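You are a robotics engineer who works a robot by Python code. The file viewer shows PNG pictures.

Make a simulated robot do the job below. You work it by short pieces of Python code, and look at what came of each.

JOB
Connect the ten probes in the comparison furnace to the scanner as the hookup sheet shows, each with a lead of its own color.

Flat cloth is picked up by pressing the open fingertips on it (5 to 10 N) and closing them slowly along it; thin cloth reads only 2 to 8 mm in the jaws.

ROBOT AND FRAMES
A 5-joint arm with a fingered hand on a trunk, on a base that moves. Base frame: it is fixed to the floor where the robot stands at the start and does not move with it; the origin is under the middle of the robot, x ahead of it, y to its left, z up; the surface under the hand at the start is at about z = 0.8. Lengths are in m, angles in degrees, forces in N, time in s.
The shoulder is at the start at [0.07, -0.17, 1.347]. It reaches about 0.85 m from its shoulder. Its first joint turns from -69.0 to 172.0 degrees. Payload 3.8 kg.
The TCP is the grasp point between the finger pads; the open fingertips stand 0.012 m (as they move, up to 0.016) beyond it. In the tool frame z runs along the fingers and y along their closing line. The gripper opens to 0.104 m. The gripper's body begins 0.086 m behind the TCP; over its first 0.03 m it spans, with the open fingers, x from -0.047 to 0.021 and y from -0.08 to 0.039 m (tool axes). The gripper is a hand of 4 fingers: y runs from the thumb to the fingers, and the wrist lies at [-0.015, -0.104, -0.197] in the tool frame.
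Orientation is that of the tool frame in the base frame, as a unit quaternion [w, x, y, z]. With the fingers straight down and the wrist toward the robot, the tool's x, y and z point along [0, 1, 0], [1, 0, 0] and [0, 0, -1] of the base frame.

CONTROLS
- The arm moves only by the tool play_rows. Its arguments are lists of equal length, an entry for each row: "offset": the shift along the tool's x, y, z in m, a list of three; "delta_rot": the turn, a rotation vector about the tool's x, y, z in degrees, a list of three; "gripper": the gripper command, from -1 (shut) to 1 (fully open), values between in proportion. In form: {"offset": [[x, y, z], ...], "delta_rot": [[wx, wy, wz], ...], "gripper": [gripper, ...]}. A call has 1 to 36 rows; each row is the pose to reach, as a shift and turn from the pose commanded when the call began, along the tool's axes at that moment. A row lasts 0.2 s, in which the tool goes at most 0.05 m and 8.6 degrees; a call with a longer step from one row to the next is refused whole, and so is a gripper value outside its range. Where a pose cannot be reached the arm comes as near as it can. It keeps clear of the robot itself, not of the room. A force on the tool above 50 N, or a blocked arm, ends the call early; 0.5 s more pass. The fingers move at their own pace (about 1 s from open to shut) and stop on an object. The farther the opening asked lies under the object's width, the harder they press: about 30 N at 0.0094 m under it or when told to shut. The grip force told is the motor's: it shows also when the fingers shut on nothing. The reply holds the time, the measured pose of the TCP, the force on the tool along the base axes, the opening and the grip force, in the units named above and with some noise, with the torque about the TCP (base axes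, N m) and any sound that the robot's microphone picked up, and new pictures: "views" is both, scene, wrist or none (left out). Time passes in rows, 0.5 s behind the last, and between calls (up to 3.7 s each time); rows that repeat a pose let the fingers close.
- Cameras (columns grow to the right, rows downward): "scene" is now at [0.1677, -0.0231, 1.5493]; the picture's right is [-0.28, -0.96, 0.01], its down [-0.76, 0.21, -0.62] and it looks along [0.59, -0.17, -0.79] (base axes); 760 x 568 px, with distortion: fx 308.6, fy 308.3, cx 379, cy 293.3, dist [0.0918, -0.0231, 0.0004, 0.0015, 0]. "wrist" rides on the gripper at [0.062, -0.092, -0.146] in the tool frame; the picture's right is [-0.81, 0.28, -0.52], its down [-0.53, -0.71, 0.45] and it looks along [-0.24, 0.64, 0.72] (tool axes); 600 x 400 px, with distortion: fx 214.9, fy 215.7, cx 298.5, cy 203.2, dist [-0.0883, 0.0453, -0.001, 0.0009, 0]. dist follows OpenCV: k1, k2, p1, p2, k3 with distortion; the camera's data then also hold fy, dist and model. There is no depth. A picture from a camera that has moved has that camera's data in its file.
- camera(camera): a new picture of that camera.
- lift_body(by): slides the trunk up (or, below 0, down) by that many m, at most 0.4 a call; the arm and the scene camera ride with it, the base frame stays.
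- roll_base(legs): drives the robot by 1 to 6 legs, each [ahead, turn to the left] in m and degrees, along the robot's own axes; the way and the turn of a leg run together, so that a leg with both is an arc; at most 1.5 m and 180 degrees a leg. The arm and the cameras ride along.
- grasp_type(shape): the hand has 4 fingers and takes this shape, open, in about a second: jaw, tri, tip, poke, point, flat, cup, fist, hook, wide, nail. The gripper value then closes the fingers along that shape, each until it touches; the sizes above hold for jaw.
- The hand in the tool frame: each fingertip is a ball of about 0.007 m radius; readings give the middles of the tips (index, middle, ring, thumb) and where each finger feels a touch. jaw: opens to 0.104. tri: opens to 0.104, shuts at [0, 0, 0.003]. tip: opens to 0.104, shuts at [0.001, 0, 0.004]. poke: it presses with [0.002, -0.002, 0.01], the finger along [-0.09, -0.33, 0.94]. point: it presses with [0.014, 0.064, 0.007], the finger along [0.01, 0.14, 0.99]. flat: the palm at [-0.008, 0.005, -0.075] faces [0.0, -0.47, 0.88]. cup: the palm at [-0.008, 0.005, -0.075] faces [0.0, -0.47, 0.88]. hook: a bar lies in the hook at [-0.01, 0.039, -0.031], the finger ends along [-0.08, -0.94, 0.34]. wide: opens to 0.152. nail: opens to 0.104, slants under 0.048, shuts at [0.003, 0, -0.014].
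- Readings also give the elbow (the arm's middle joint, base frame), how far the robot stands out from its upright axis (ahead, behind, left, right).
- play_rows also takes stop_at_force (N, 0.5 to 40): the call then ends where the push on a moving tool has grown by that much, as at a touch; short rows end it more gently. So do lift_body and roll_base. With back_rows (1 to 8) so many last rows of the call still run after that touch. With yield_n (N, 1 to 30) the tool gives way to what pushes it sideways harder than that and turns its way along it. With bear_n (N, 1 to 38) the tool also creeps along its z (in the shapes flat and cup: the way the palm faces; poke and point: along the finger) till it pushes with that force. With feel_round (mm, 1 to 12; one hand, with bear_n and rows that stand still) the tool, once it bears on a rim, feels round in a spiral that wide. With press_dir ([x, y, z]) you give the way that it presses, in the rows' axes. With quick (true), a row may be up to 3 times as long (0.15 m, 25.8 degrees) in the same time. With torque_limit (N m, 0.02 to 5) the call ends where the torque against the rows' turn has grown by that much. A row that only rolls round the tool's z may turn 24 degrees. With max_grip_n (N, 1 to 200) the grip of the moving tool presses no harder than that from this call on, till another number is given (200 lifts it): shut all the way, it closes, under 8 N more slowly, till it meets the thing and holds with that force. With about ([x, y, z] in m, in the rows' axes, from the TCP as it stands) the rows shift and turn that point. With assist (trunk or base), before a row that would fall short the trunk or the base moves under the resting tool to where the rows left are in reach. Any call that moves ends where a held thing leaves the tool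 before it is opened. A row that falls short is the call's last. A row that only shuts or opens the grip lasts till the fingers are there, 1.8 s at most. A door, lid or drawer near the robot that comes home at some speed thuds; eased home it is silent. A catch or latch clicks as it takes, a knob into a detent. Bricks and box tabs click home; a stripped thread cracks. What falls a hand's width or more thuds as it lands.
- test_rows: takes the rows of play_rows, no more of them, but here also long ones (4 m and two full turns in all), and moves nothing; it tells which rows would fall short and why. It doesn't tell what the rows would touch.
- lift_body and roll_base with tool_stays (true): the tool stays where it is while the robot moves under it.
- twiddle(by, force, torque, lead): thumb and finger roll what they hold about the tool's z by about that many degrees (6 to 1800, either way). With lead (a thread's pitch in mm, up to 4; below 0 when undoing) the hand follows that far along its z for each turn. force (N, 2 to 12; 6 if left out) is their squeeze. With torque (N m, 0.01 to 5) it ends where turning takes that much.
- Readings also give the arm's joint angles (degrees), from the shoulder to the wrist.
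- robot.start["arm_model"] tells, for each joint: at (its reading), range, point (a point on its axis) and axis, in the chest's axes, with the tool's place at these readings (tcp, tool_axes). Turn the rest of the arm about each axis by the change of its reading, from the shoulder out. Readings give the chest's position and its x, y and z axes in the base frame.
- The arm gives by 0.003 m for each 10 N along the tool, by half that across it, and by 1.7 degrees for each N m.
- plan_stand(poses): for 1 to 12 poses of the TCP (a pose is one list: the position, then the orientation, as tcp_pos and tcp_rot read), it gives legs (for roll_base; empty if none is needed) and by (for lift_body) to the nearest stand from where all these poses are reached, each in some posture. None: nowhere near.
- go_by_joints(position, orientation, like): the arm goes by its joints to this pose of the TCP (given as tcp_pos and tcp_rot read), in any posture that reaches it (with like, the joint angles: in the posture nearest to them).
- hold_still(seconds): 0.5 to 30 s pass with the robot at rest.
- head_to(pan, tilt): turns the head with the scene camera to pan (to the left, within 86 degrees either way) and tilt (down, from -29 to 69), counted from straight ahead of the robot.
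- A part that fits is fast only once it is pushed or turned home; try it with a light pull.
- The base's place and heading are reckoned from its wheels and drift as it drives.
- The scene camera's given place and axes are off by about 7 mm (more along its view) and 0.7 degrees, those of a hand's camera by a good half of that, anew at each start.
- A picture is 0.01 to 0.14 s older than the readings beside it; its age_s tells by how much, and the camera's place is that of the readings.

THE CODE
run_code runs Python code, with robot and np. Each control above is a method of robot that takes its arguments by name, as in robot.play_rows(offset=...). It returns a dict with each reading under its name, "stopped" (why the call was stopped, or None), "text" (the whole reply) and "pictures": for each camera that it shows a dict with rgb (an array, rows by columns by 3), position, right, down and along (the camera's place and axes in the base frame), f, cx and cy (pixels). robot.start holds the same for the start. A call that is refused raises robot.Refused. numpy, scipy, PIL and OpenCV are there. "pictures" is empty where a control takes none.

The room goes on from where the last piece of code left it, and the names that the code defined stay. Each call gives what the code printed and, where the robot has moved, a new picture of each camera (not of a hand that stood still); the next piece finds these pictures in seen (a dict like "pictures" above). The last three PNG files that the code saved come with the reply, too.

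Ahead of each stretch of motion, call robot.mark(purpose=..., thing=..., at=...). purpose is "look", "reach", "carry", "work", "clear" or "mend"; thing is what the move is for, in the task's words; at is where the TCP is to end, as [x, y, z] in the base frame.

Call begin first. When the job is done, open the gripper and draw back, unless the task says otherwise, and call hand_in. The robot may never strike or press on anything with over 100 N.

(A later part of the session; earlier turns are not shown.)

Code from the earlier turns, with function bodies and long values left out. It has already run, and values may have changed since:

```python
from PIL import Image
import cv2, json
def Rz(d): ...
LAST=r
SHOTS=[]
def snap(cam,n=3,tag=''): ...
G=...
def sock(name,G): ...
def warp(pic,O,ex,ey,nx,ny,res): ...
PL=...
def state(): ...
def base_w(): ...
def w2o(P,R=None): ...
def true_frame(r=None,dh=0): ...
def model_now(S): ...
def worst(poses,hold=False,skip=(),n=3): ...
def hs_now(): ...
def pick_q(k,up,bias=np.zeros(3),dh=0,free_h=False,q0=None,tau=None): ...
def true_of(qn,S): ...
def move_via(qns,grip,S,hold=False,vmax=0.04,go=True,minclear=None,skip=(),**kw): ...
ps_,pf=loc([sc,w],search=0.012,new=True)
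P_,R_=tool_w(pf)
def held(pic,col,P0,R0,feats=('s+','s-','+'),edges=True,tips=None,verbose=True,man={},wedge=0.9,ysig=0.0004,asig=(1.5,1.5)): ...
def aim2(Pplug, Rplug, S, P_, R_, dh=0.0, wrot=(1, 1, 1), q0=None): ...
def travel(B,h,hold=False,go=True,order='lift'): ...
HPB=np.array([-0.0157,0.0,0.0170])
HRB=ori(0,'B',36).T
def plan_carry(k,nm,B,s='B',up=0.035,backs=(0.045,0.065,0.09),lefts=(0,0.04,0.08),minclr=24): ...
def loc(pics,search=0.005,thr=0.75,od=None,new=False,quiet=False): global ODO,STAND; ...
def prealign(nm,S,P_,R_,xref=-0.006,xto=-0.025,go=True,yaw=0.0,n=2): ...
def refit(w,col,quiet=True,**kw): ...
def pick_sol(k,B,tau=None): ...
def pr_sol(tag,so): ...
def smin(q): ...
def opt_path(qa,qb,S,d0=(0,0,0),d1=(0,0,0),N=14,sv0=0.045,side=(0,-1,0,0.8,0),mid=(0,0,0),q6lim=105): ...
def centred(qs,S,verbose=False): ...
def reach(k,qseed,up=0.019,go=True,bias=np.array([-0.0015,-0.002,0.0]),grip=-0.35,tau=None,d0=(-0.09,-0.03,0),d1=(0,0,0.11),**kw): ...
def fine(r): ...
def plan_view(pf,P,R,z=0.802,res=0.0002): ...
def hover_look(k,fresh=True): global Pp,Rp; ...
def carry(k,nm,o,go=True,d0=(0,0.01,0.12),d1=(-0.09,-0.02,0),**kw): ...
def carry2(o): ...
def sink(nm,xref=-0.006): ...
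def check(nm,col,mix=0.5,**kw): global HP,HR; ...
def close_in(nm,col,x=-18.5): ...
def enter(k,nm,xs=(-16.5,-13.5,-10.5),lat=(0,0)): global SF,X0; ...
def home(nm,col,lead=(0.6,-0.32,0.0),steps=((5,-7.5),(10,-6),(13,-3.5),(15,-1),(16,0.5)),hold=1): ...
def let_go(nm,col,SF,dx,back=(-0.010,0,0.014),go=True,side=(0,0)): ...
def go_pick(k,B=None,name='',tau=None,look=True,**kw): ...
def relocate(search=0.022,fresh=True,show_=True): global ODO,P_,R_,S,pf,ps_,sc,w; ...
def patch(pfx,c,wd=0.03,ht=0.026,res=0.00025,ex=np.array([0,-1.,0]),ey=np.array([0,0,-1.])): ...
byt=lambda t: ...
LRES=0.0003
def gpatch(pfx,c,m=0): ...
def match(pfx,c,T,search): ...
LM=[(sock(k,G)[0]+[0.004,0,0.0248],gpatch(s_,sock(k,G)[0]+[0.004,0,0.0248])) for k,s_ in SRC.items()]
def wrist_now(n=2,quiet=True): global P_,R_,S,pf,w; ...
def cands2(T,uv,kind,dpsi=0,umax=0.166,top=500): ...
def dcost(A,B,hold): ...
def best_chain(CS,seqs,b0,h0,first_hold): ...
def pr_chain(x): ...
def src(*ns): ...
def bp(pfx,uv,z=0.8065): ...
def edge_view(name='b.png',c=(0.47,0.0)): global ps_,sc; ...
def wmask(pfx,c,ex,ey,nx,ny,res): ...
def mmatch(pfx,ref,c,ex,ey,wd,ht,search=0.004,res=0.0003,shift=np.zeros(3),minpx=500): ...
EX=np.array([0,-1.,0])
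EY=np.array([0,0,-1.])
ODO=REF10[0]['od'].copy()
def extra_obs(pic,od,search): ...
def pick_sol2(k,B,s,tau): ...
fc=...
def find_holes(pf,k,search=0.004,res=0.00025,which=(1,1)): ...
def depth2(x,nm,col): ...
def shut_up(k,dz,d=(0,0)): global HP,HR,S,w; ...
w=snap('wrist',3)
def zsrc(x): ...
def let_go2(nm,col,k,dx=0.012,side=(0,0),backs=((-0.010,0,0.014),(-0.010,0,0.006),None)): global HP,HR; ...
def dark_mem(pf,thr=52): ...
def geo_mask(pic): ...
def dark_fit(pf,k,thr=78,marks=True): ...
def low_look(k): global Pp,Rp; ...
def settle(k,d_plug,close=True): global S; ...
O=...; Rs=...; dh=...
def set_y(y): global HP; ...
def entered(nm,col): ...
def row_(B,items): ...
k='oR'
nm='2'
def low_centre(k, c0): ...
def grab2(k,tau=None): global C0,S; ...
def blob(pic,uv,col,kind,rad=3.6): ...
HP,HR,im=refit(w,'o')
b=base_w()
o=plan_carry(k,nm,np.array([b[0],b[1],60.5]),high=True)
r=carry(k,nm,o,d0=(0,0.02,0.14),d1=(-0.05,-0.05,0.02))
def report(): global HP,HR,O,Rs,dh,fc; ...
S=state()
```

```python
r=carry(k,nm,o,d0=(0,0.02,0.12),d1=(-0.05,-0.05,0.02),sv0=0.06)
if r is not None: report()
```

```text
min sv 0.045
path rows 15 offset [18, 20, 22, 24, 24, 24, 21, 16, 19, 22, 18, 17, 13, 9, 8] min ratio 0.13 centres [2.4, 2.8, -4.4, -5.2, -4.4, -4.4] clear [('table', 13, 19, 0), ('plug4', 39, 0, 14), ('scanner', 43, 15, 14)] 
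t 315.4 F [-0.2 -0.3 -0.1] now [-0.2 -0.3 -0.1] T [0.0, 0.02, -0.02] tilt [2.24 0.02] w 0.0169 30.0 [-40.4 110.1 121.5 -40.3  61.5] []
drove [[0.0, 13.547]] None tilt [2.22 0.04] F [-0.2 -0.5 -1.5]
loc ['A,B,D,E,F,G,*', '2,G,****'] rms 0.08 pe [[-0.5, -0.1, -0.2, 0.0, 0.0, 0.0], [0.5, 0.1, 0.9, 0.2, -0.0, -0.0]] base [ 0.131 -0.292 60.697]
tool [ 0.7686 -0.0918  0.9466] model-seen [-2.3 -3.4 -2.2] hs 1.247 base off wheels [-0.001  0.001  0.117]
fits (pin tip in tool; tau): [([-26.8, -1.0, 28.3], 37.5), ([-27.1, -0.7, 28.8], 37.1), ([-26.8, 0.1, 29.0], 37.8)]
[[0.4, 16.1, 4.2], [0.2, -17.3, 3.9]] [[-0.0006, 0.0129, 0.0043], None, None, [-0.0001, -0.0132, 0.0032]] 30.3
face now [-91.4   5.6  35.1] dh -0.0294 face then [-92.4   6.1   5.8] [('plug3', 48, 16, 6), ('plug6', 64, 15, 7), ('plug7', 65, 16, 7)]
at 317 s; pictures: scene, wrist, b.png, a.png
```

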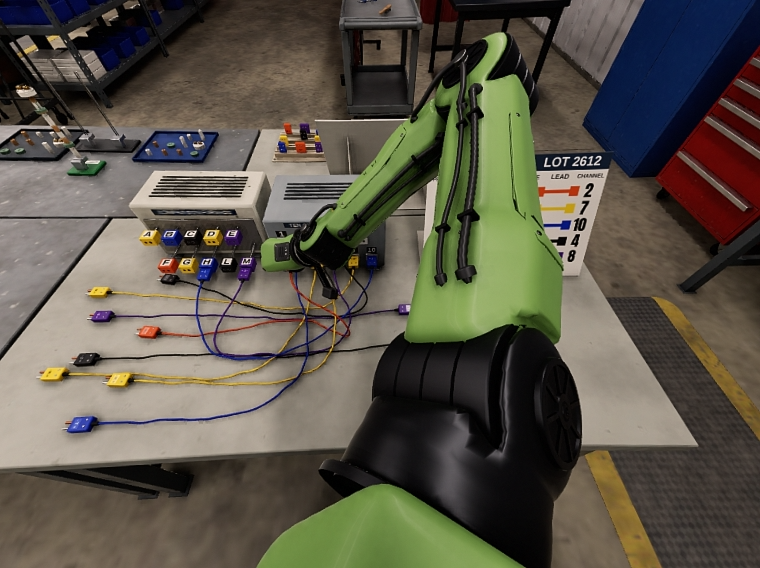

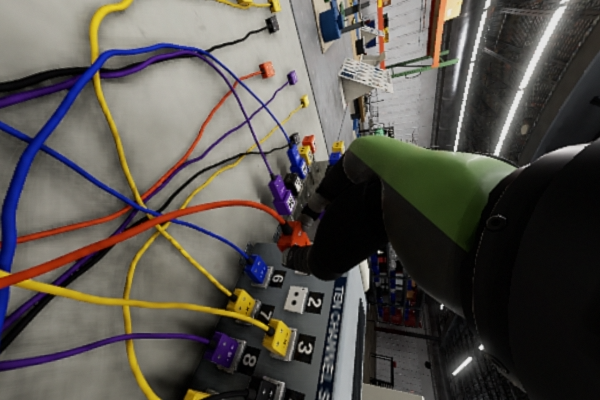

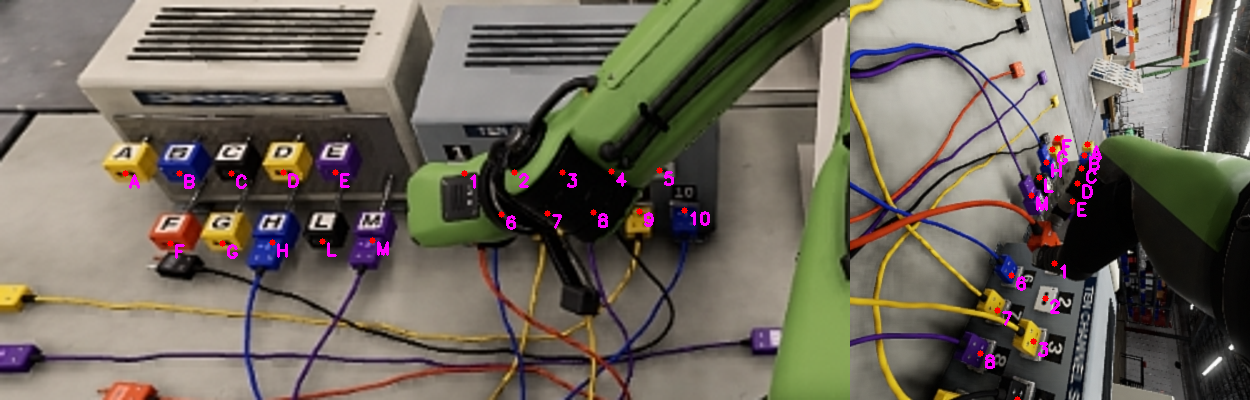

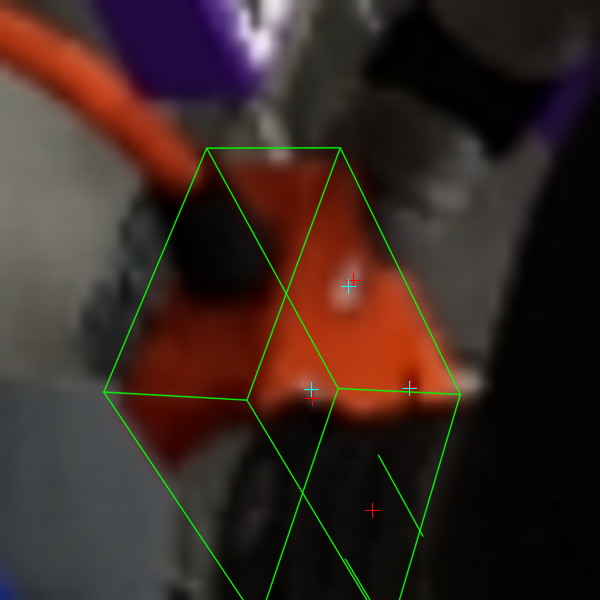

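```python
r=prealign(nm,S,P_,R_,xto=-0.028)
if r is not None: t=check(nm,k[0],0.6)
```

```text
dh -29.4 q [-43. 112. 103. -23.  65.] turn at start [ 0.7 -0.9 -0.2] at end [-0.8  0.7 -0.1] e 4..11
way down [('plug3', 4, 3, 6), ('scanner', 16, 16, 0), ('plug4', 39, 4, 7)]
path rows 4 offset [5, 1, 3, 4] min ratio 0.10 centres [2.0, 1.6] clear [('scanner', 16, 16, 3), ('plug3', 18, 3, 3), ('plug4', 52, 4, 3)] 
t 318.4 F [ 0.  -0.2  0.3] now [ 0.  -0.2  0.3] T [0.0, 0.02, -0.03] tilt [2.23 0.02] w 0.0169 30.6 [-41.3 109.7 108.9 -28.4  62.1] []
t 319.4 F [ 0.2  0.1 -0.2] now [ 0.2  0.1 -0.2] T [-0.04, 0.0, 0.02] tilt [ 2.22 -0.  ] w 0.0169 30.1 [-41.2 109.6 108.8 -28.4  62. ] []
loc ['D,**'] rms 0.08 pe [[0.7, 1.0, 1.2, 0.2, -0.1, 0.0]] base [ 0.132 -0.292 60.716]
fits (pin tip in tool; tau): [([-26.7, -1.0, 28.7], 38.1), ([-27.2, -0.7, 29.1], 37.4), ([-26.8, -0.2, 29.2], 38.0)]
new estimate moves the pin tips by [ 0.1 -0.1 -0.3]
pin tips [-14.7  -3.4  -1.4] deg [ 1.1 -0.9 -0.2]
at 319 s; pictures: scene, wrist, a.png
```

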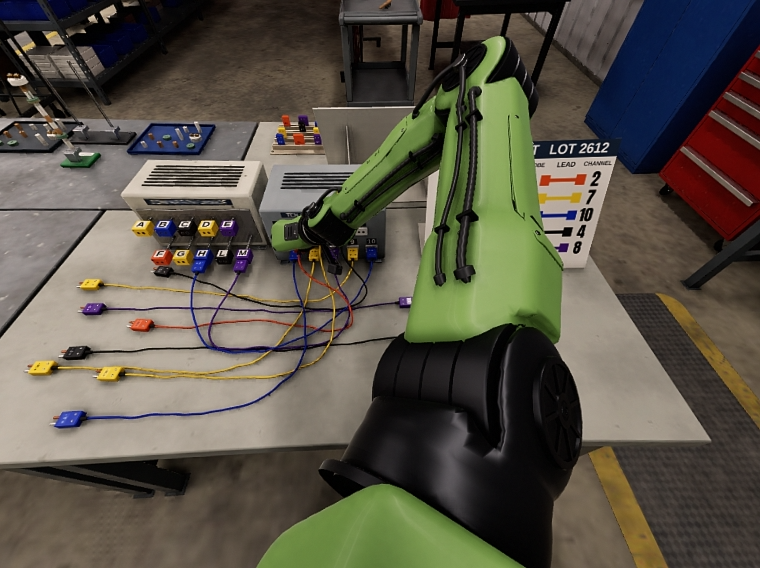

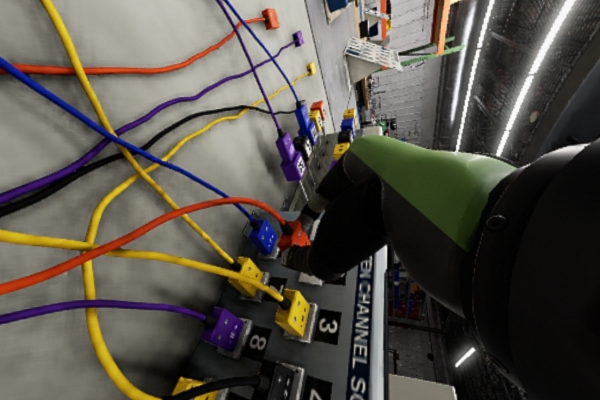

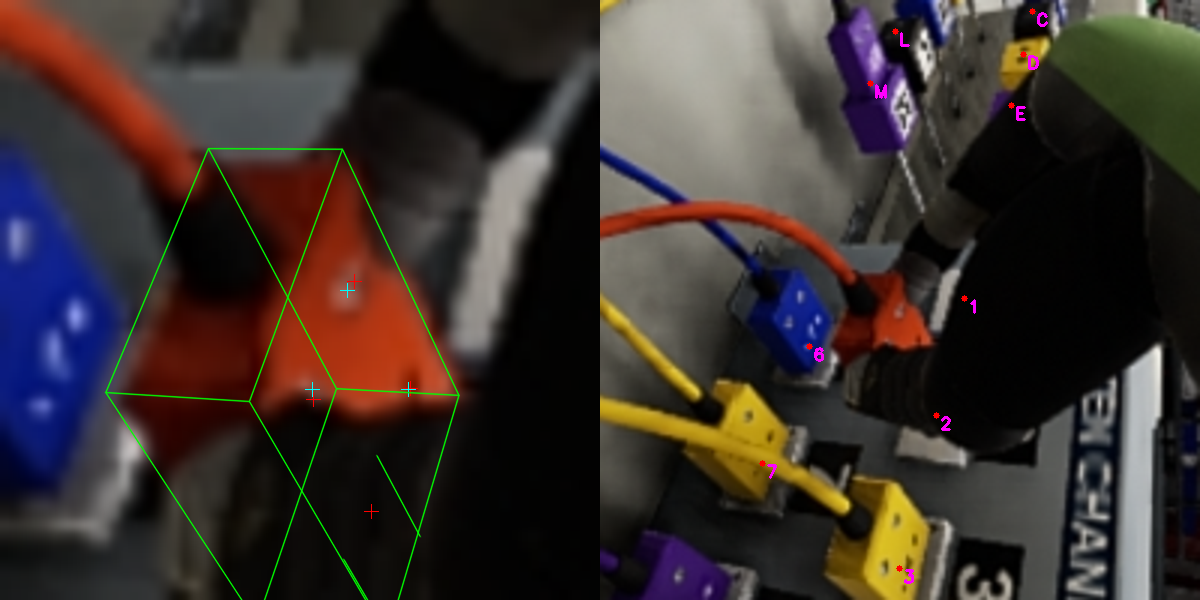

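```python
def posed(x): return dict(x,**x['pose'])
def by_time(t,cam='wrist'): return [s for s in SHOTS if s['cam']==cam and s['read']['clock']==t and 'pose' in s][-1]
R155=posed(by_time(279.2));R168=posed(by_time(299.2))
print(LRES)
for ref,vs in ((R155,(-0.152,-0.176)),(R168,(-0.205,))):
    for v_ in vs: c=np.array([0.888,v_,0.9535]);LM.append((c,gpatch(ref,c)))
Image.fromarray(np.vstack([warp(x,np.array([0.888,-0.15,0.9535]),EX,EY,1000,140,0.0002) for x in (R155,R168,pf)])).save('b.png')
t=check(nm,k[0],0.3)
```

```text
0.0003
loc ['D,***'] rms 0.07 pe [[0.5, 0.7, 1.2, 0.2, -0.1, 0.0]] base [ 0.132 -0.291 60.724]
fits (pin tip in tool; tau): [([-26.7, -1.0, 28.7], 38.1), ([-27.2, -0.7, 29.0], 37.3), ([-26.7, -0.3, 29.2], 38.1)]
new estimate moves the pin tips by [ 0.  -0.1 -0.1]
pin tips [-14.6  -3.4  -1.5] deg [ 1.1 -0.8 -0.2]
at 319 s; pictures: scene, wrist, b.png, a.png
```

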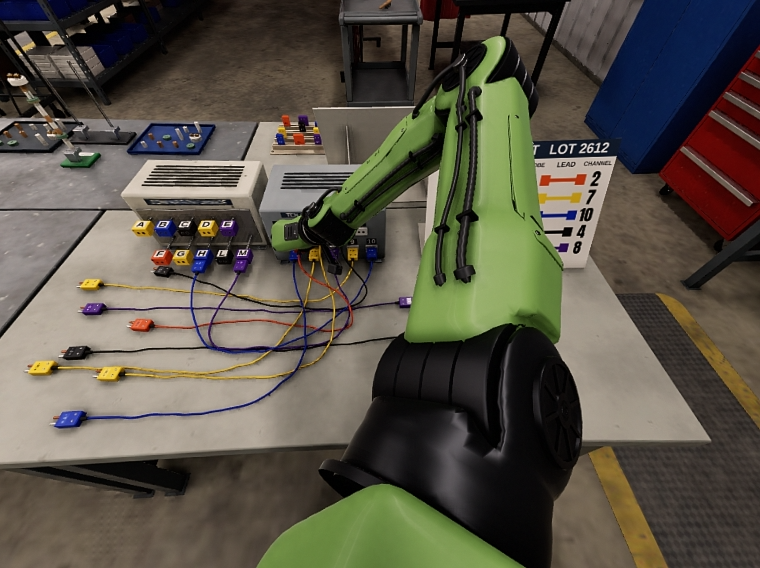

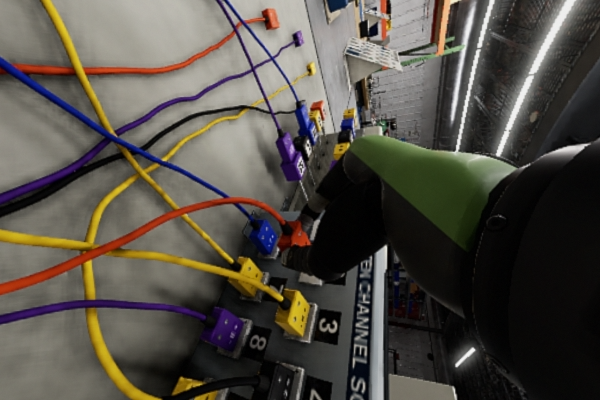

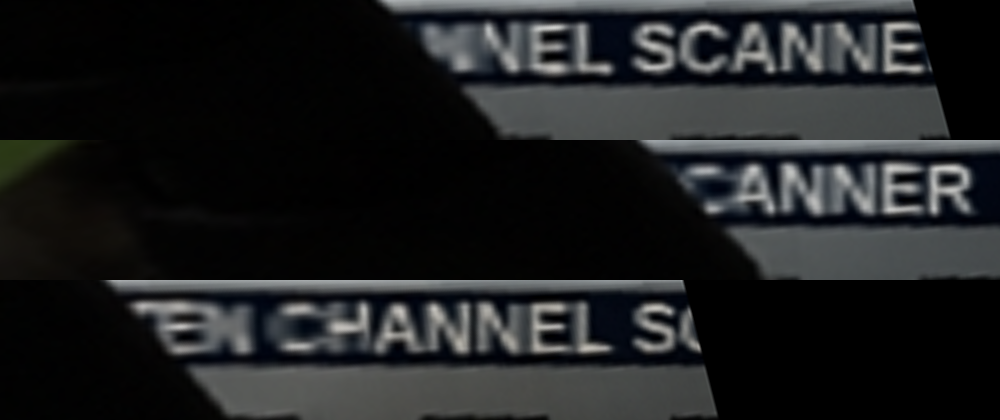

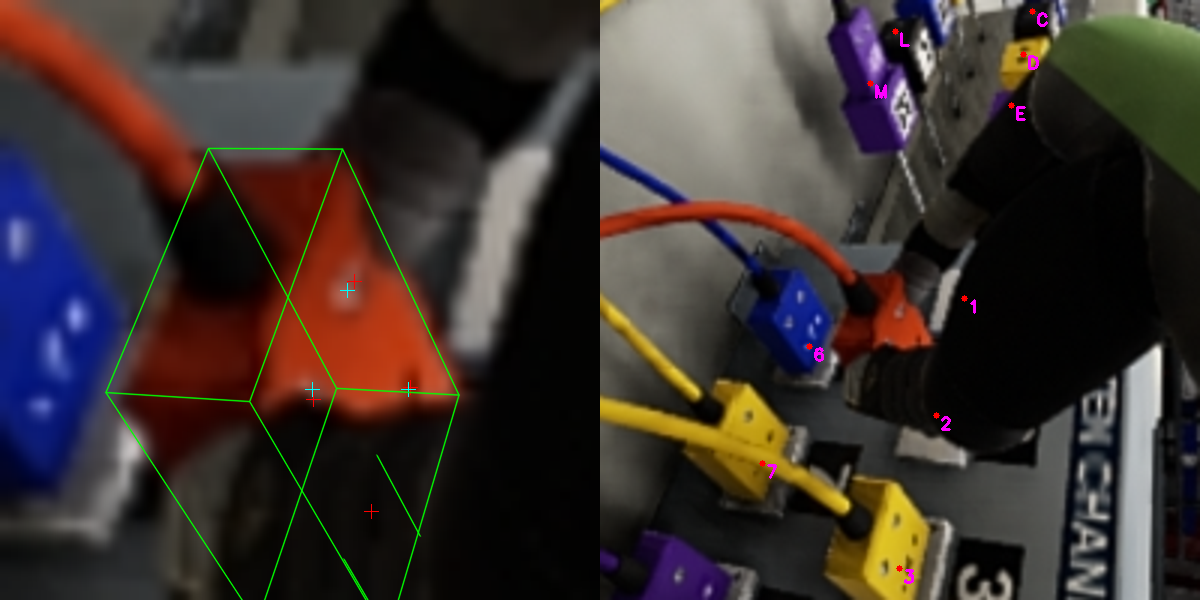

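```python
LM[:]=LM[:10]
for ref,vs in ((R155,(-0.162,-0.186)),(R168,(-0.21,-0.234)),(pf,(-0.112,-0.136))):
    for v_ in vs: c=np.array([0.888,v_,0.9565]);LM.append((c,gpatch(ref,c)))
t=close_in(nm,k[0],x=-19);L=LAST;print((np.array(L['fingertips'])[[0,3],1]*1e3).round(1).tolist(),[round(a[1]*1e3,1) for a in (L['touch'][0],L['touch'][3])],((HP+HR[:,0]*0.015)*1e3).round(1))
```

```text
turn left [ 0.6 -0.7 -0.1] [ 0.4 -0.4 -0. ] e 5 
t 320.3 F [ 0.1  0.1 -0.1] now [ 0.1  0.1 -0.1] T [-0.01, -0.03, -0.07] tilt [2.25 0.  ] w 0.0169 30.4 [-42.8 112.6 105.8 -25.4  65.1] []
loc ['D,*****'] rms 0.08 pe [[-0.6, -0.9, 1.1, 0.1, 0.0, -0.0]] base [ 0.132 -0.292 60.712]
fits (pin tip in tool; tau): [([-27.0, -0.7, 28.4], 37.6), ([-27.2, -0.6, 28.9], 37.2), ([-27.7, -1.3, 28.8], 36.5)]
new estimate moves the pin tips by [ 0.3 -0.5  0.5]
pin tips [-3.4 -0.3  0.2] deg [ 0.2 -0.4 -0.3]
[16.1, -17.3] [13.2, -13.2] [-27.1  -0.7  28.9]
at 320 s; pictures: scene, wrist, a.png
```

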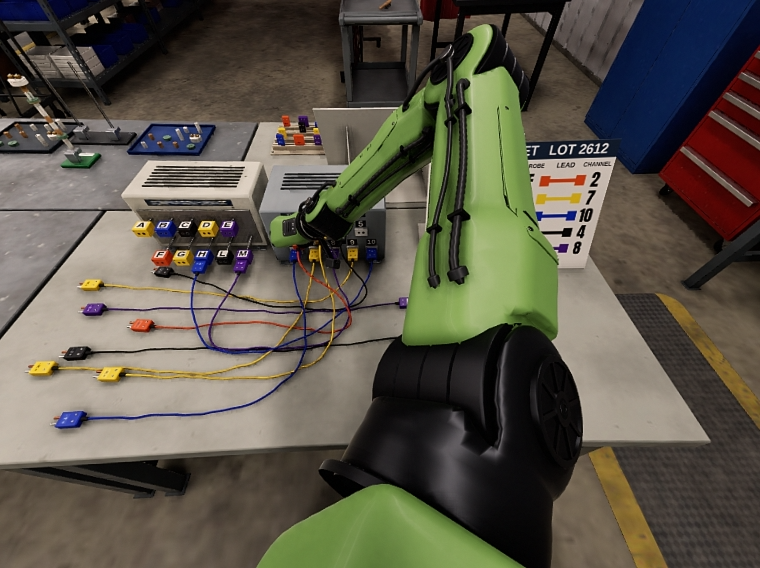

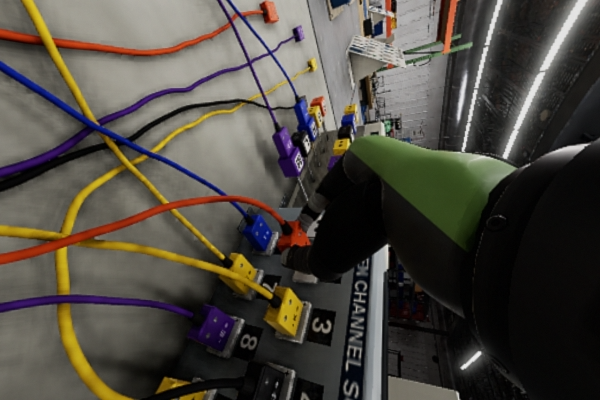

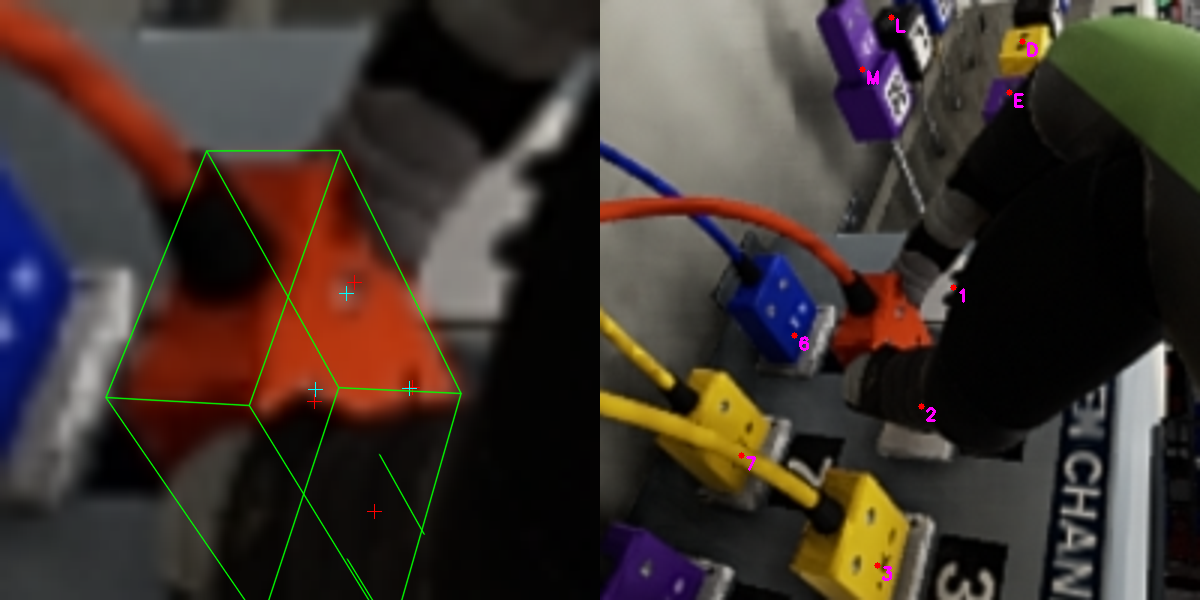

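```python
ok=enter(k,nm,xs=(-16.5,-13.5,-10.5),lat=(-0.1,0.3));ok2=entered(nm,k[0]);print(ok,ok2)
if ok2:
    snapd=home(nm,k[0],lead=(0.6,-0.33,-0.02));print('snap',snapd)
```

```text
turn left [ 0.2 -0.2 -0. ] [-0.  0. -0.] e 6 
t 321.2 F [-1.6 -2.1  0.1] now [-1.6 -2.1  0.1] T [-0.02, 0.02, 0.01] tilt [2.21 0.  ] w 0.0167 30.2 [-43.1 113.2 104.  -23.5  65.4] []
face [-11.   -0.1   0.3] F [-1.6 -2.1  0.1]
pin tips now [ 3.3 -0.4  1. ] F [-1.6 -2.1  0.1]
True True
t 322.5 F [-15.    2.7   0.9] now [-15.    2.7   0.9] T [0.04, 0.03, 0.14] tilt [ 2.05 -0.04] w 0.0173 30.0 [-43.7 113.6  99.6 -18.1  66. ] ['heard: snap']
tips [[1.2, 17.1, 4.1], [1.6, -15.2, 2.9]] in socket frame [[-20.9, 15.7, 2.7], [-21.3, -16.6, 3.6]]
depth: face at 2.1 mm side [-0.1 -0.2] deg [-1.6 -1.9 -1.6] rms 0.19
force [-15.    2.7   0.9] moment at the pins [ 0.012 -0.04   0.049]
snap True
at 323 s; pictures: scene, wrist, a.png
```

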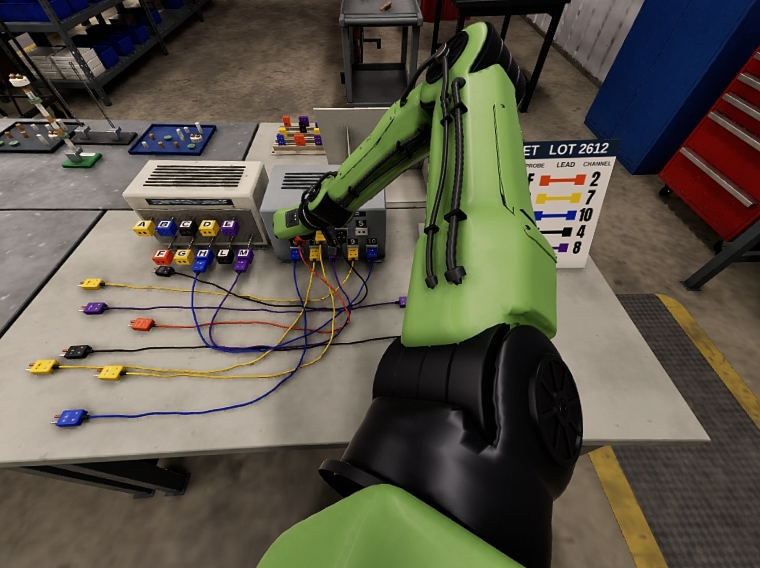

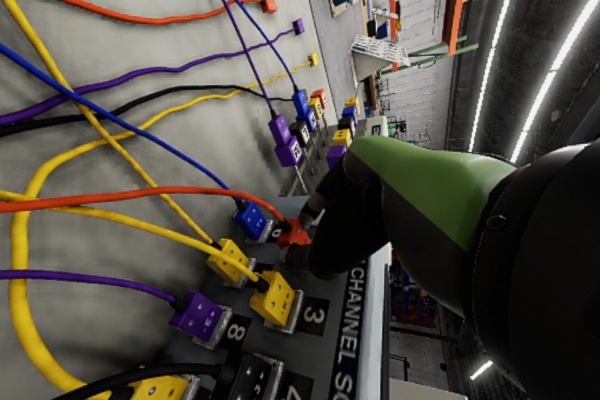

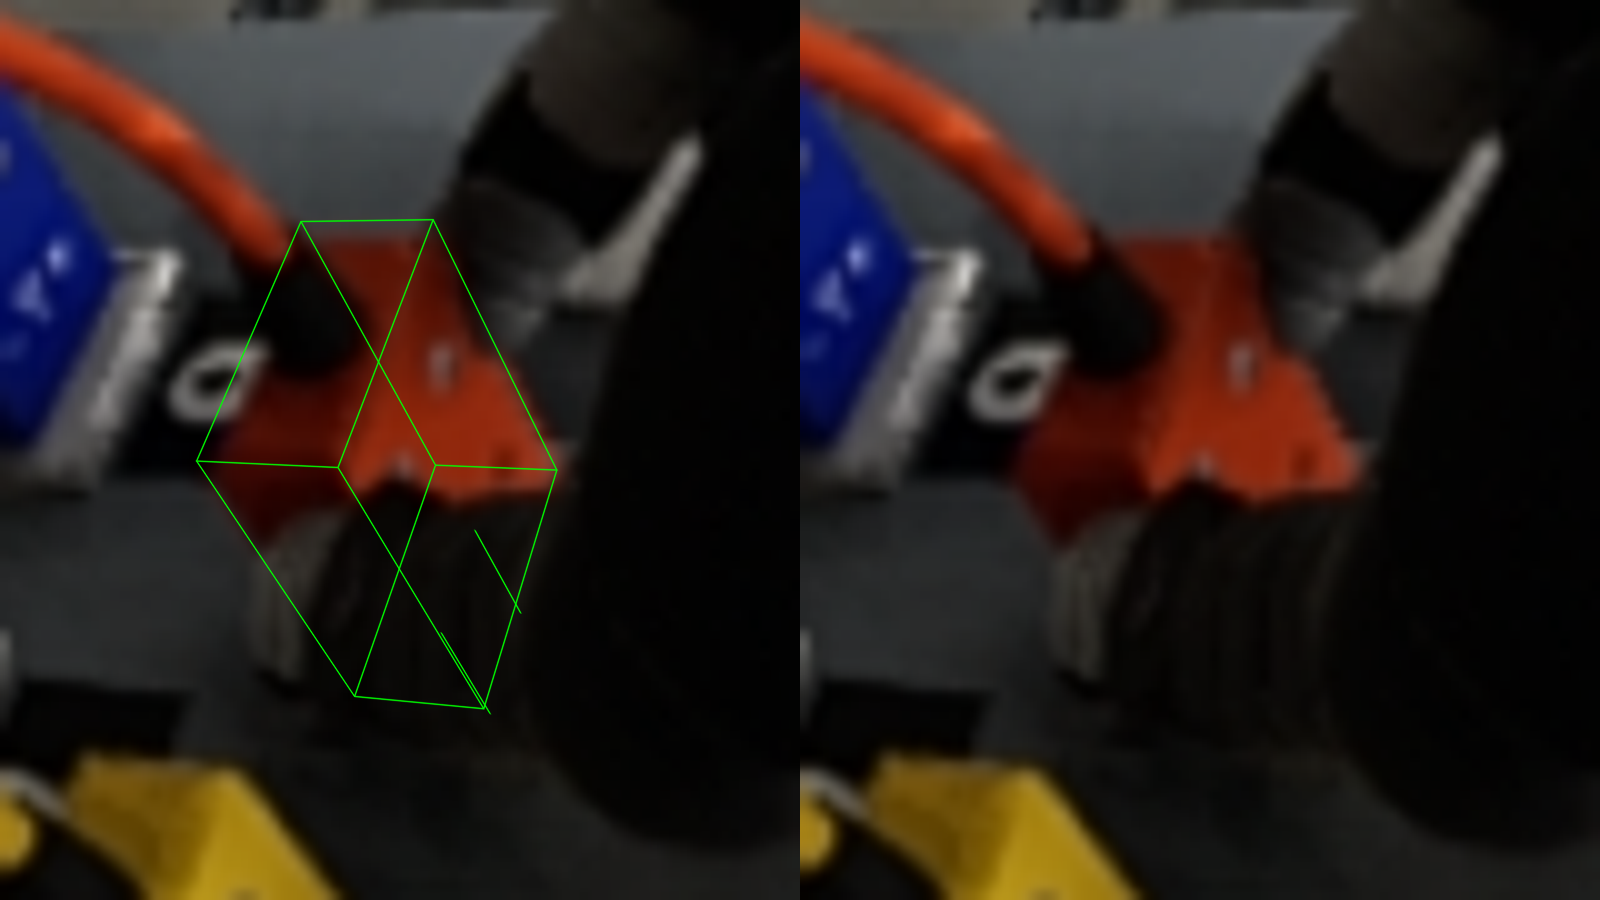

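```python
r=let_go2(nm,k[0],k);HP,HR=HPB.copy(),HRB.copy()
wrist_now(2);sc=snap('scene',3);ps_,=loc([sc],quiet=True)
k='p1R';nm='5';print(PL[k])
for tau in (35,37,38,40): pr_sol(tau,pick_sol(k,base_w(),tau))
print(hs_now())
```

```text
t 324.9 F [-0.6  0.2  0.4] now [-0.6  0.2  0.4] T [0.01, -0.01, 0.05] tilt [2.24 0.02] w 0.0345 0.1 [-39.  108.8 105.9 -25.6  60.3] []
(np.float64(0.7342441369019783), np.float64(-0.35467032805194776), np.float64(-91.07493397702599))
35 e 18 h 1.269 ru 0.9 ratio 0.38 m 12 [ -23.   51.  111. -103.   65.]
37 e 17 h 1.256 ru 0.8 ratio 0.37 m 9 [ -22.   52.  112. -106.   63.]
38 e 17 h 1.249 ru 0.8 ratio 0.37 m 7 [ -22.   52.  113. -108.   62.]
40 e 17 h 1.234 ru 0.8 ratio 0.36 m 4 [ -21.   53.  114. -111.   60.]
1.2166000000000001
at 325 s; pictures: scene, wrist
```

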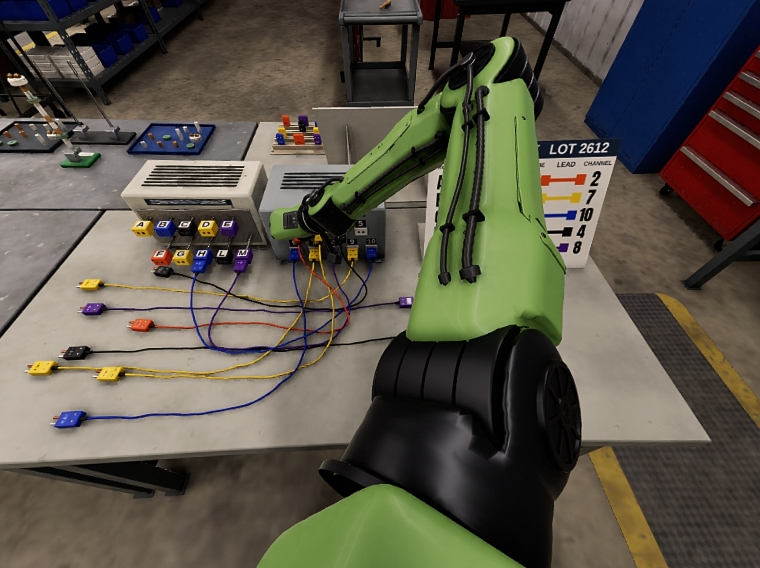

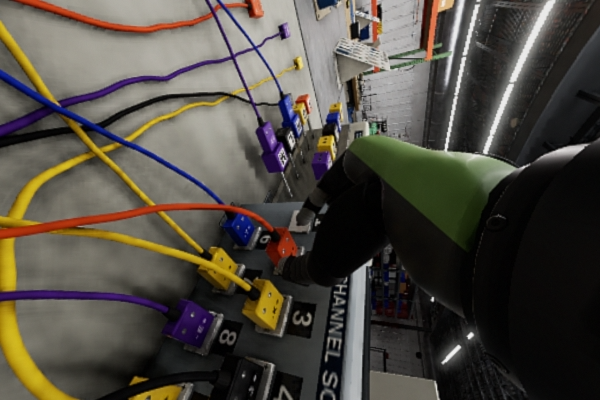

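```python
TAU=35.5;a_=pick_sol(k,base_w(),TAU)[0]
robot.mark(purpose='reach',thing='purple lead for channel 5',at=w2o(np.array([*PL[k][:2],0.812])).tolist())
travel(base_w(),a_['h'])
r=reach(k,a_['q'],go=False,tau=TAU,d0=(-0.09,-0.02,0.02))
```

```text
dh 0.049 legs [] base u max 0.131 leg clear 0.265
[('plug2', 6, 3, 0), ('plug3', 8, 3, 0), ('scanner', 22, 8, 0)] [('scanner', 23, 0, 0), ('plug2', 51, 3, 0), ('plug3', 52, 3, 0)] hand ends [ 0.851 -0.096  0.974]
t 326.1 F [ 0.2  0.1 -0.1] now [ 0.2  0.1 -0.1] T [-0.02, -0.02, -0.05] tilt [2.25 0.02] w 0.0345 0.0 [-39.  109.  106.1 -25.7  60.5] []
pick q [ -23.   51.  111. -104.   65.] turn err [-0.   0.2 -0. ] e 17
min sv 0.040
[-37. 102. 101. -21.  57.] [ 0.867 -0.098  0.972] psi -1 pitch 4 roll 4 e 5 ratio 0.09
[-34.  97. 106. -29.  55.] [ 0.855 -0.107  0.976] psi -6 pitch 5 roll 7 e 2 ratio 0.10
[-32.  92. 110. -36.  54.] [ 0.843 -0.118  0.977] psi -12 pitch 4 roll 10 e 5 ratio 0.12
[-29.  87. 114. -44.  53.] [ 0.833 -0.133  0.975] psi -17 pitch 4 roll 12 e 10 ratio 0.16
[-27.  82. 117. -52.  52.] [ 0.817 -0.143  0.96 ] psi -25 pitch 1 roll 15 e 8 ratio 0.25
[-26.  78. 119. -60.  51.] [ 0.816 -0.15   0.968] psi -32 pitch -1 roll 17 e 14 ratio 0.44
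[-25.  74. 121. -67.  50.] [ 0.805 -0.174  0.957] psi -37 pitch -2 roll 14 e 10 ratio 0.59
[-24.  70. 123. -75.  50.] [ 0.798 -0.208  0.954] psi -43 pitch 1 roll 11 e 17 ratio 0.48
[-23.  68. 123. -83.  50.] [ 0.789 -0.239  0.946] psi -50 pitch 1 roll 9 e 20 ratio 0.40
[-23.  66. 123. -90.  50.] [ 0.778 -0.27   0.937] psi -57 pitch 3 roll 7 e 21 ratio 0.37
[-24.  63. 122. -95.  51.] [ 0.768 -0.3    0.926] psi -64 pitch 4 roll 5 e 21 ratio 0.35
[ -24.   61.  120. -100.   52.] [ 0.757 -0.328  0.911] psi -70 pitch 5 roll 3 e 21 ratio 0.34
[ -24.   58.  117. -102.   54.] [ 0.747 -0.352  0.89 ] psi -78 pitch 6 roll 2 e 20 ratio 0.35
[ -22.   55.  112. -103.   57.] [ 0.738 -0.369  0.862] psi -85 pitch 5 roll 1 e 19 ratio 0.37
[ -21.   52.  107. -102.   60.] [ 0.734 -0.374  0.838] psi -89 pitch 3 roll 1 e 18 ratio 0.39
[ -20.   50.  105. -101.   61.] [ 0.732 -0.374  0.828] psi -91 pitch 2 roll 0 e 18 ratio 0.40
path rows 16 offset [5, 2, 5, 10, 8, 14, 10, 17, 20, 21, 21, 21, 20, 19, 18, 18] min ratio 0.09 centres [1.2, 2.0, -0.0, -1.2, -0.8] clear [('table', 20, 0, 15), ('scanner', 28, 0, 0), ('plug4', 51, 0, 8)] 
NOT RUN
at 326 s; pictures: scene, wrist
```

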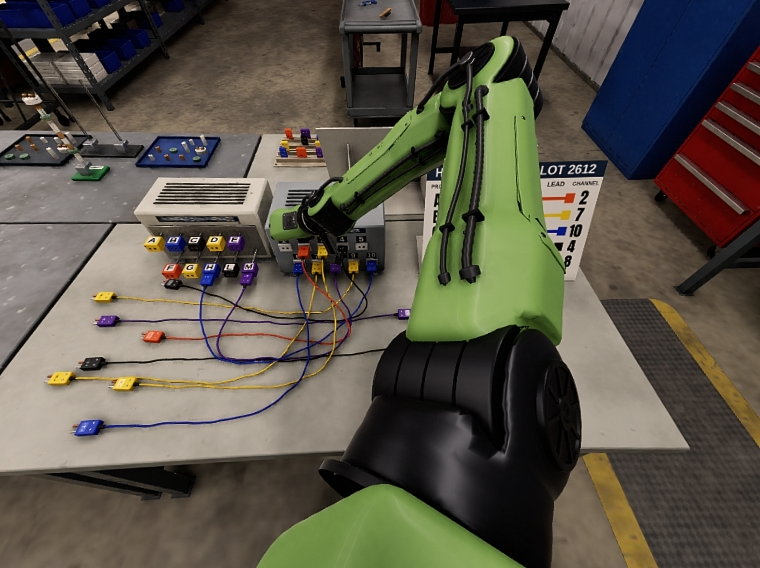

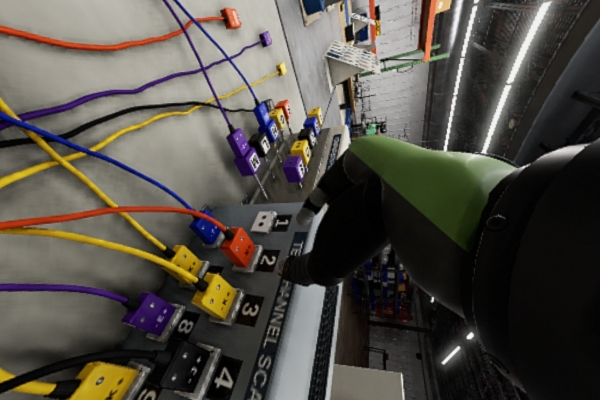

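```python
r=reach(k,a_['q'],go=True,tau=TAU,d0=(-0.09,-0.02,0.02))
if fine(r):
    hover_look(k);print(zsrc(w));bias=model_now(S)[0]-P_
    q,dh,e,res=pick_q(k,0,bias,tau=TAU);print(q.round(),e.round(1))
```

```text
pick q [ -23.   51.  111. -104.   65.] turn err [-0.   0.2 -0. ] e 17
min sv 0.040
path rows 16 offset [5, 2, 5, 10, 8, 14, 10, 17, 20, 21, 21, 21, 20, 19, 18, 18] min ratio 0.09 centres [1.2, 2.0, -0.0, -1.2, -0.8] clear [('table', 20, 0, 15), ('scanner', 28, 0, 0), ('plug4', 51, 0, 8)] 
t 329.7 F [-0.3 -0.1 -0.2] now [-0.3 -0.1 -0.2] T [-0.05, 0.01, 0.02] tilt [2.24 0.  ] w 0.0345 0.0 [ -22.    52.   113.6 -108.4   62.5] []
loc ['5,*'] rms 0.08 pe [[-0.0, -0.7, 1.9, -0.0, -0.1, -0.0]] base [ 0.131 -0.292 60.746]
model-seen [ 3.4 -1.7 -2.3]
p1R centre [ 0.7338 -0.3573] psi -89.0 moved [-0.4 -2.7] sd [0.4 0.3] 0.7 rms 0.22
render fit [ 0.7329 -0.3556] -89.3
marks ['s+', 's-', '+', '-'] moved [ 0.6 -0.7  1.1] rms 0.31 centre [ 0.7331 -0.3564] psi -88.2
tip centre in plug frame [-20.2  -2.9  25.1]
[0.8343 0.8345 0.8344 1.2718]
[ -24.   52.  111. -101.   64.] [-0.1  0.7 -0. ]
at 330 s; pictures: scene, wrist, a.png
```

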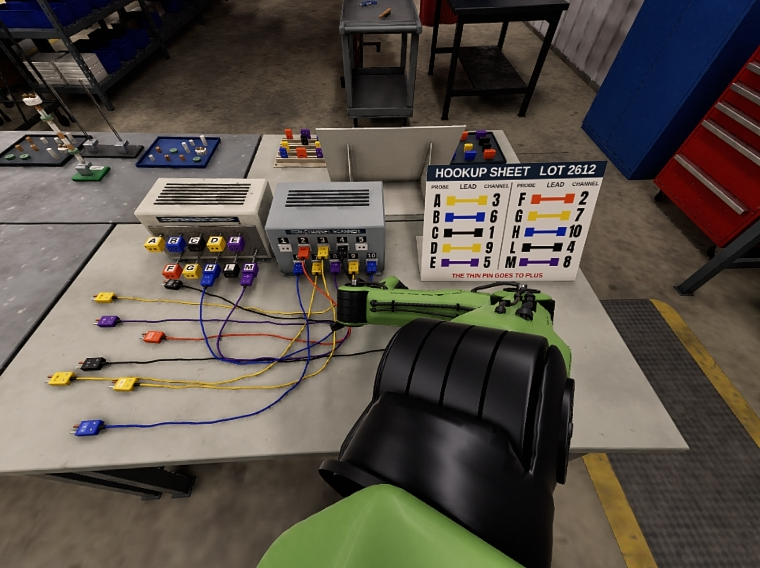

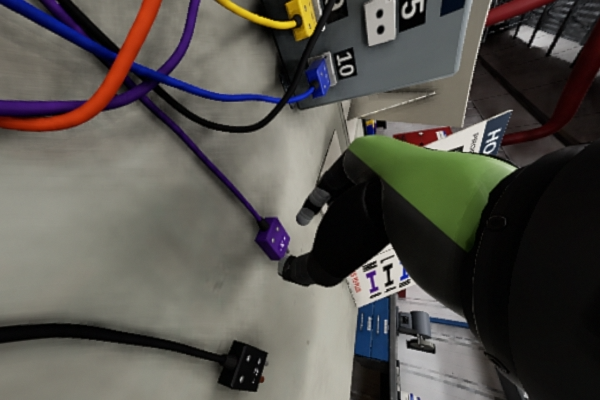

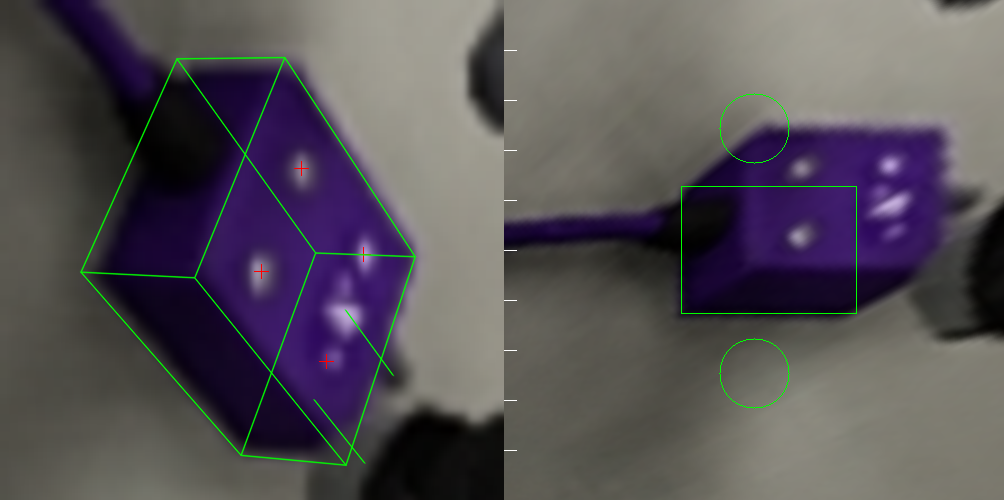

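```python
r=grab2(k,TAU)
b=base_w()
for th in (38,40,42,44): row_((b[0],b[1],th),['5'])
for B in ((0.11,-0.32,43),(0.10,-0.335,44),(0.09,-0.35,45)): row_(B,['5'])
```

```text
turn err [-0.1  0.7 -0. ] offset 19 
t 330.5 F [-0.2 -0.7  2.6] now [-0.2 -0.7  2.6] T [-0.04, -0.04, 0.01] tilt [ 2.21 -0.  ] w 0.0347 0.0 [ -24.5   51.6  111.7 -101.    64.2] []
p1R centre [ 0.7341 -0.3566] psi -89.1 moved [ 1.1 -0.7] sd [0.6 0.6] 0.9 rms 0.30
render fit [ 0.7331 -0.3558] -89.7
marks ['s+', 's-', '+'] moved [ 0.7 -0.7  1.7] rms 0.21 centre [ 0.7333 -0.3565] psi -88.0
tips in plug frame [[-20.1, 24.5, 3.1], [-20.3, -24.9, 3.1]] hand turn [-0.4  1.4  0.1]
height disagreement 0.1 tip centre [-20.2   0.7   1.5] [0.8119 0.812  0.8114 1.2719]
[[0.0033, 0.0264, 0.0124], None, None, [0.0042, -0.0272, 0.0124]]
t 331.2 F [ 0.4 -0.2  2.9] now [1.6 0.5 2.6] T [-0.05, -0.07, 0.01] tilt [2.22 0.  ] w 0.0207 4.5 [ -24.5   51.7  111.8 -101.    64.2] []
[[0.0007, 0.0191, 0.0046], [-0.0084, -0.0042, -0.0477], [-0.0251, -0.0075, -0.056], [0.0002, -0.0184, 0.0028]] [[0.002, 0.0202, 0.0108], None, None, [0.0001, -0.0114, 0.0038]]
held: pinch in plug [-20.4   0.1   1.8] tau 35.8 yaw 1.3 roll -1.5 res {'s+': [0.6, -0.4], 's-': [0.3, -0.1], '+': [0.0, 0.0]} pin tip [-27.2   1.1  25.8]
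[ 0.131 -0.293 38.   ] | 5   e 5 h1.09 ru2.7 r0.22 m10 
[ 0.131 -0.293 40.   ] | 5   e 6 h1.12 ru2.8 r0.20 m16 
[ 0.131 -0.293 42.   ] | 5   e 7 h1.15 ru3.0 r0.17 m21 
[ 0.131 -0.293 44.   ] | 5   e 7 h1.18 ru3.3 r0.15 m26 
[ 0.11 -0.32 43.  ] | 5   e10 h1.12 ru2.6 r0.22 m15 
[ 0.1   -0.335 44.   ] | 5   e11 h1.11 ru2.5 r0.25 m14 
[ 0.09 -0.35 45.  ] | 5   e13 h1.11 ru2.4 r0.27 m13
at 331 s; pictures: scene, wrist, a.png
```

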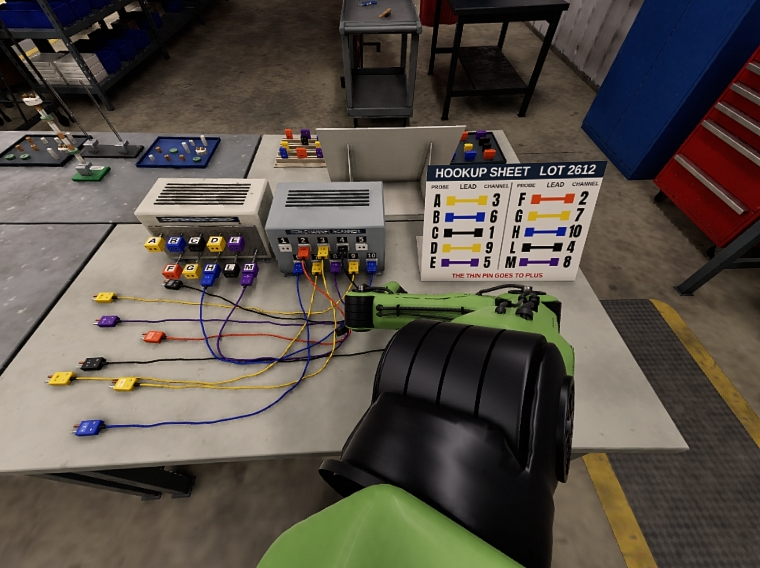

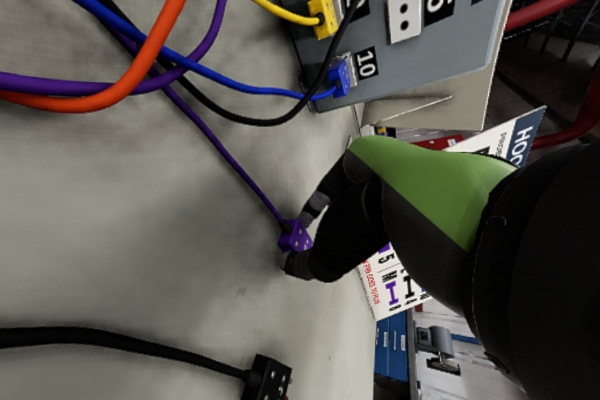

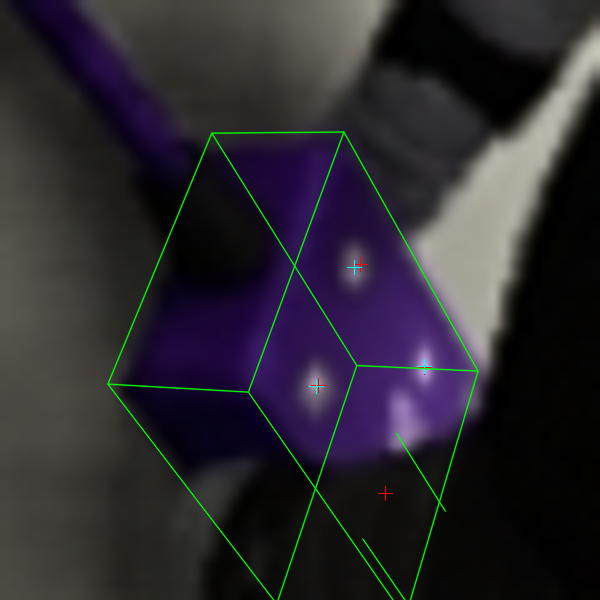

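```python
B=np.array([b[0],b[1],41.])
o1=plan_carry(k,nm,B,backs=(0.09,),lefts=(-0.06,),high=False)
o2=plan_carry(k,nm,B,backs=(0.09,),lefts=(-0.06,),high=True)
o3=plan_carry(k,nm,B,backs=(0.12,),lefts=(-0.06,),high=True)
for o in (o1,o2,o3):
    if o: print(o['qn'].round(),true_of(o['qn'],S)[0].round(3),o['dh'])
```

```text
stand [ 0.131 -0.293 41.   ] h 1.138 q [-38. 129. 104.  -7.  70.] | back 0.090 left -0.06 dh -0.093 strain -0.022 legs [[0.0, -19.75]] [('sheet', -14, 12, 4), ('plug4', 43, 16, 3)] plug [[0.74, -0.09], [0.76, -0.14], [0.77, -0.18], [0.77, -0.23], [0.77, -0.28]]
stand [ 0.131 -0.293 41.   ] h 1.138 q [-38. 129. 104.  -7.  70.] | back 0.090 left -0.06 dh 0.000 strain 0.001 legs [[0.0, -19.75]] [('sheet', 43, 5, 5), ('scanner', 90, 16, 5)] plug [[0.74, -0.09], [0.76, -0.14], [0.77, -0.18], [0.77, -0.23], [0.77, -0.28]]
stand [ 0.131 -0.293 41.   ] h 1.138 q [-38. 129. 104.  -7.  70.] | back 0.120 left -0.06 dh 0.000 strain -0.000 legs [[0.0, -19.75]] [('sheet', 58, 11, 5), ('scanner', 119, 16, 5)] plug [[0.71, -0.1], [0.73, -0.14], [0.74, -0.19], [0.74, -0.24], [0.74, -0.28]]
[-35. 108.  78.  61.  60.] [ 0.742 -0.091  1.039] -0.09339572236754745
[-35. 108.  78.  61.  60.] [ 0.742 -0.091  1.039] 0
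[-36. 108.  79.  66.  61.] [ 0.713 -0.101  1.039] 0
at 331 s; pictures: scene, wrist
```

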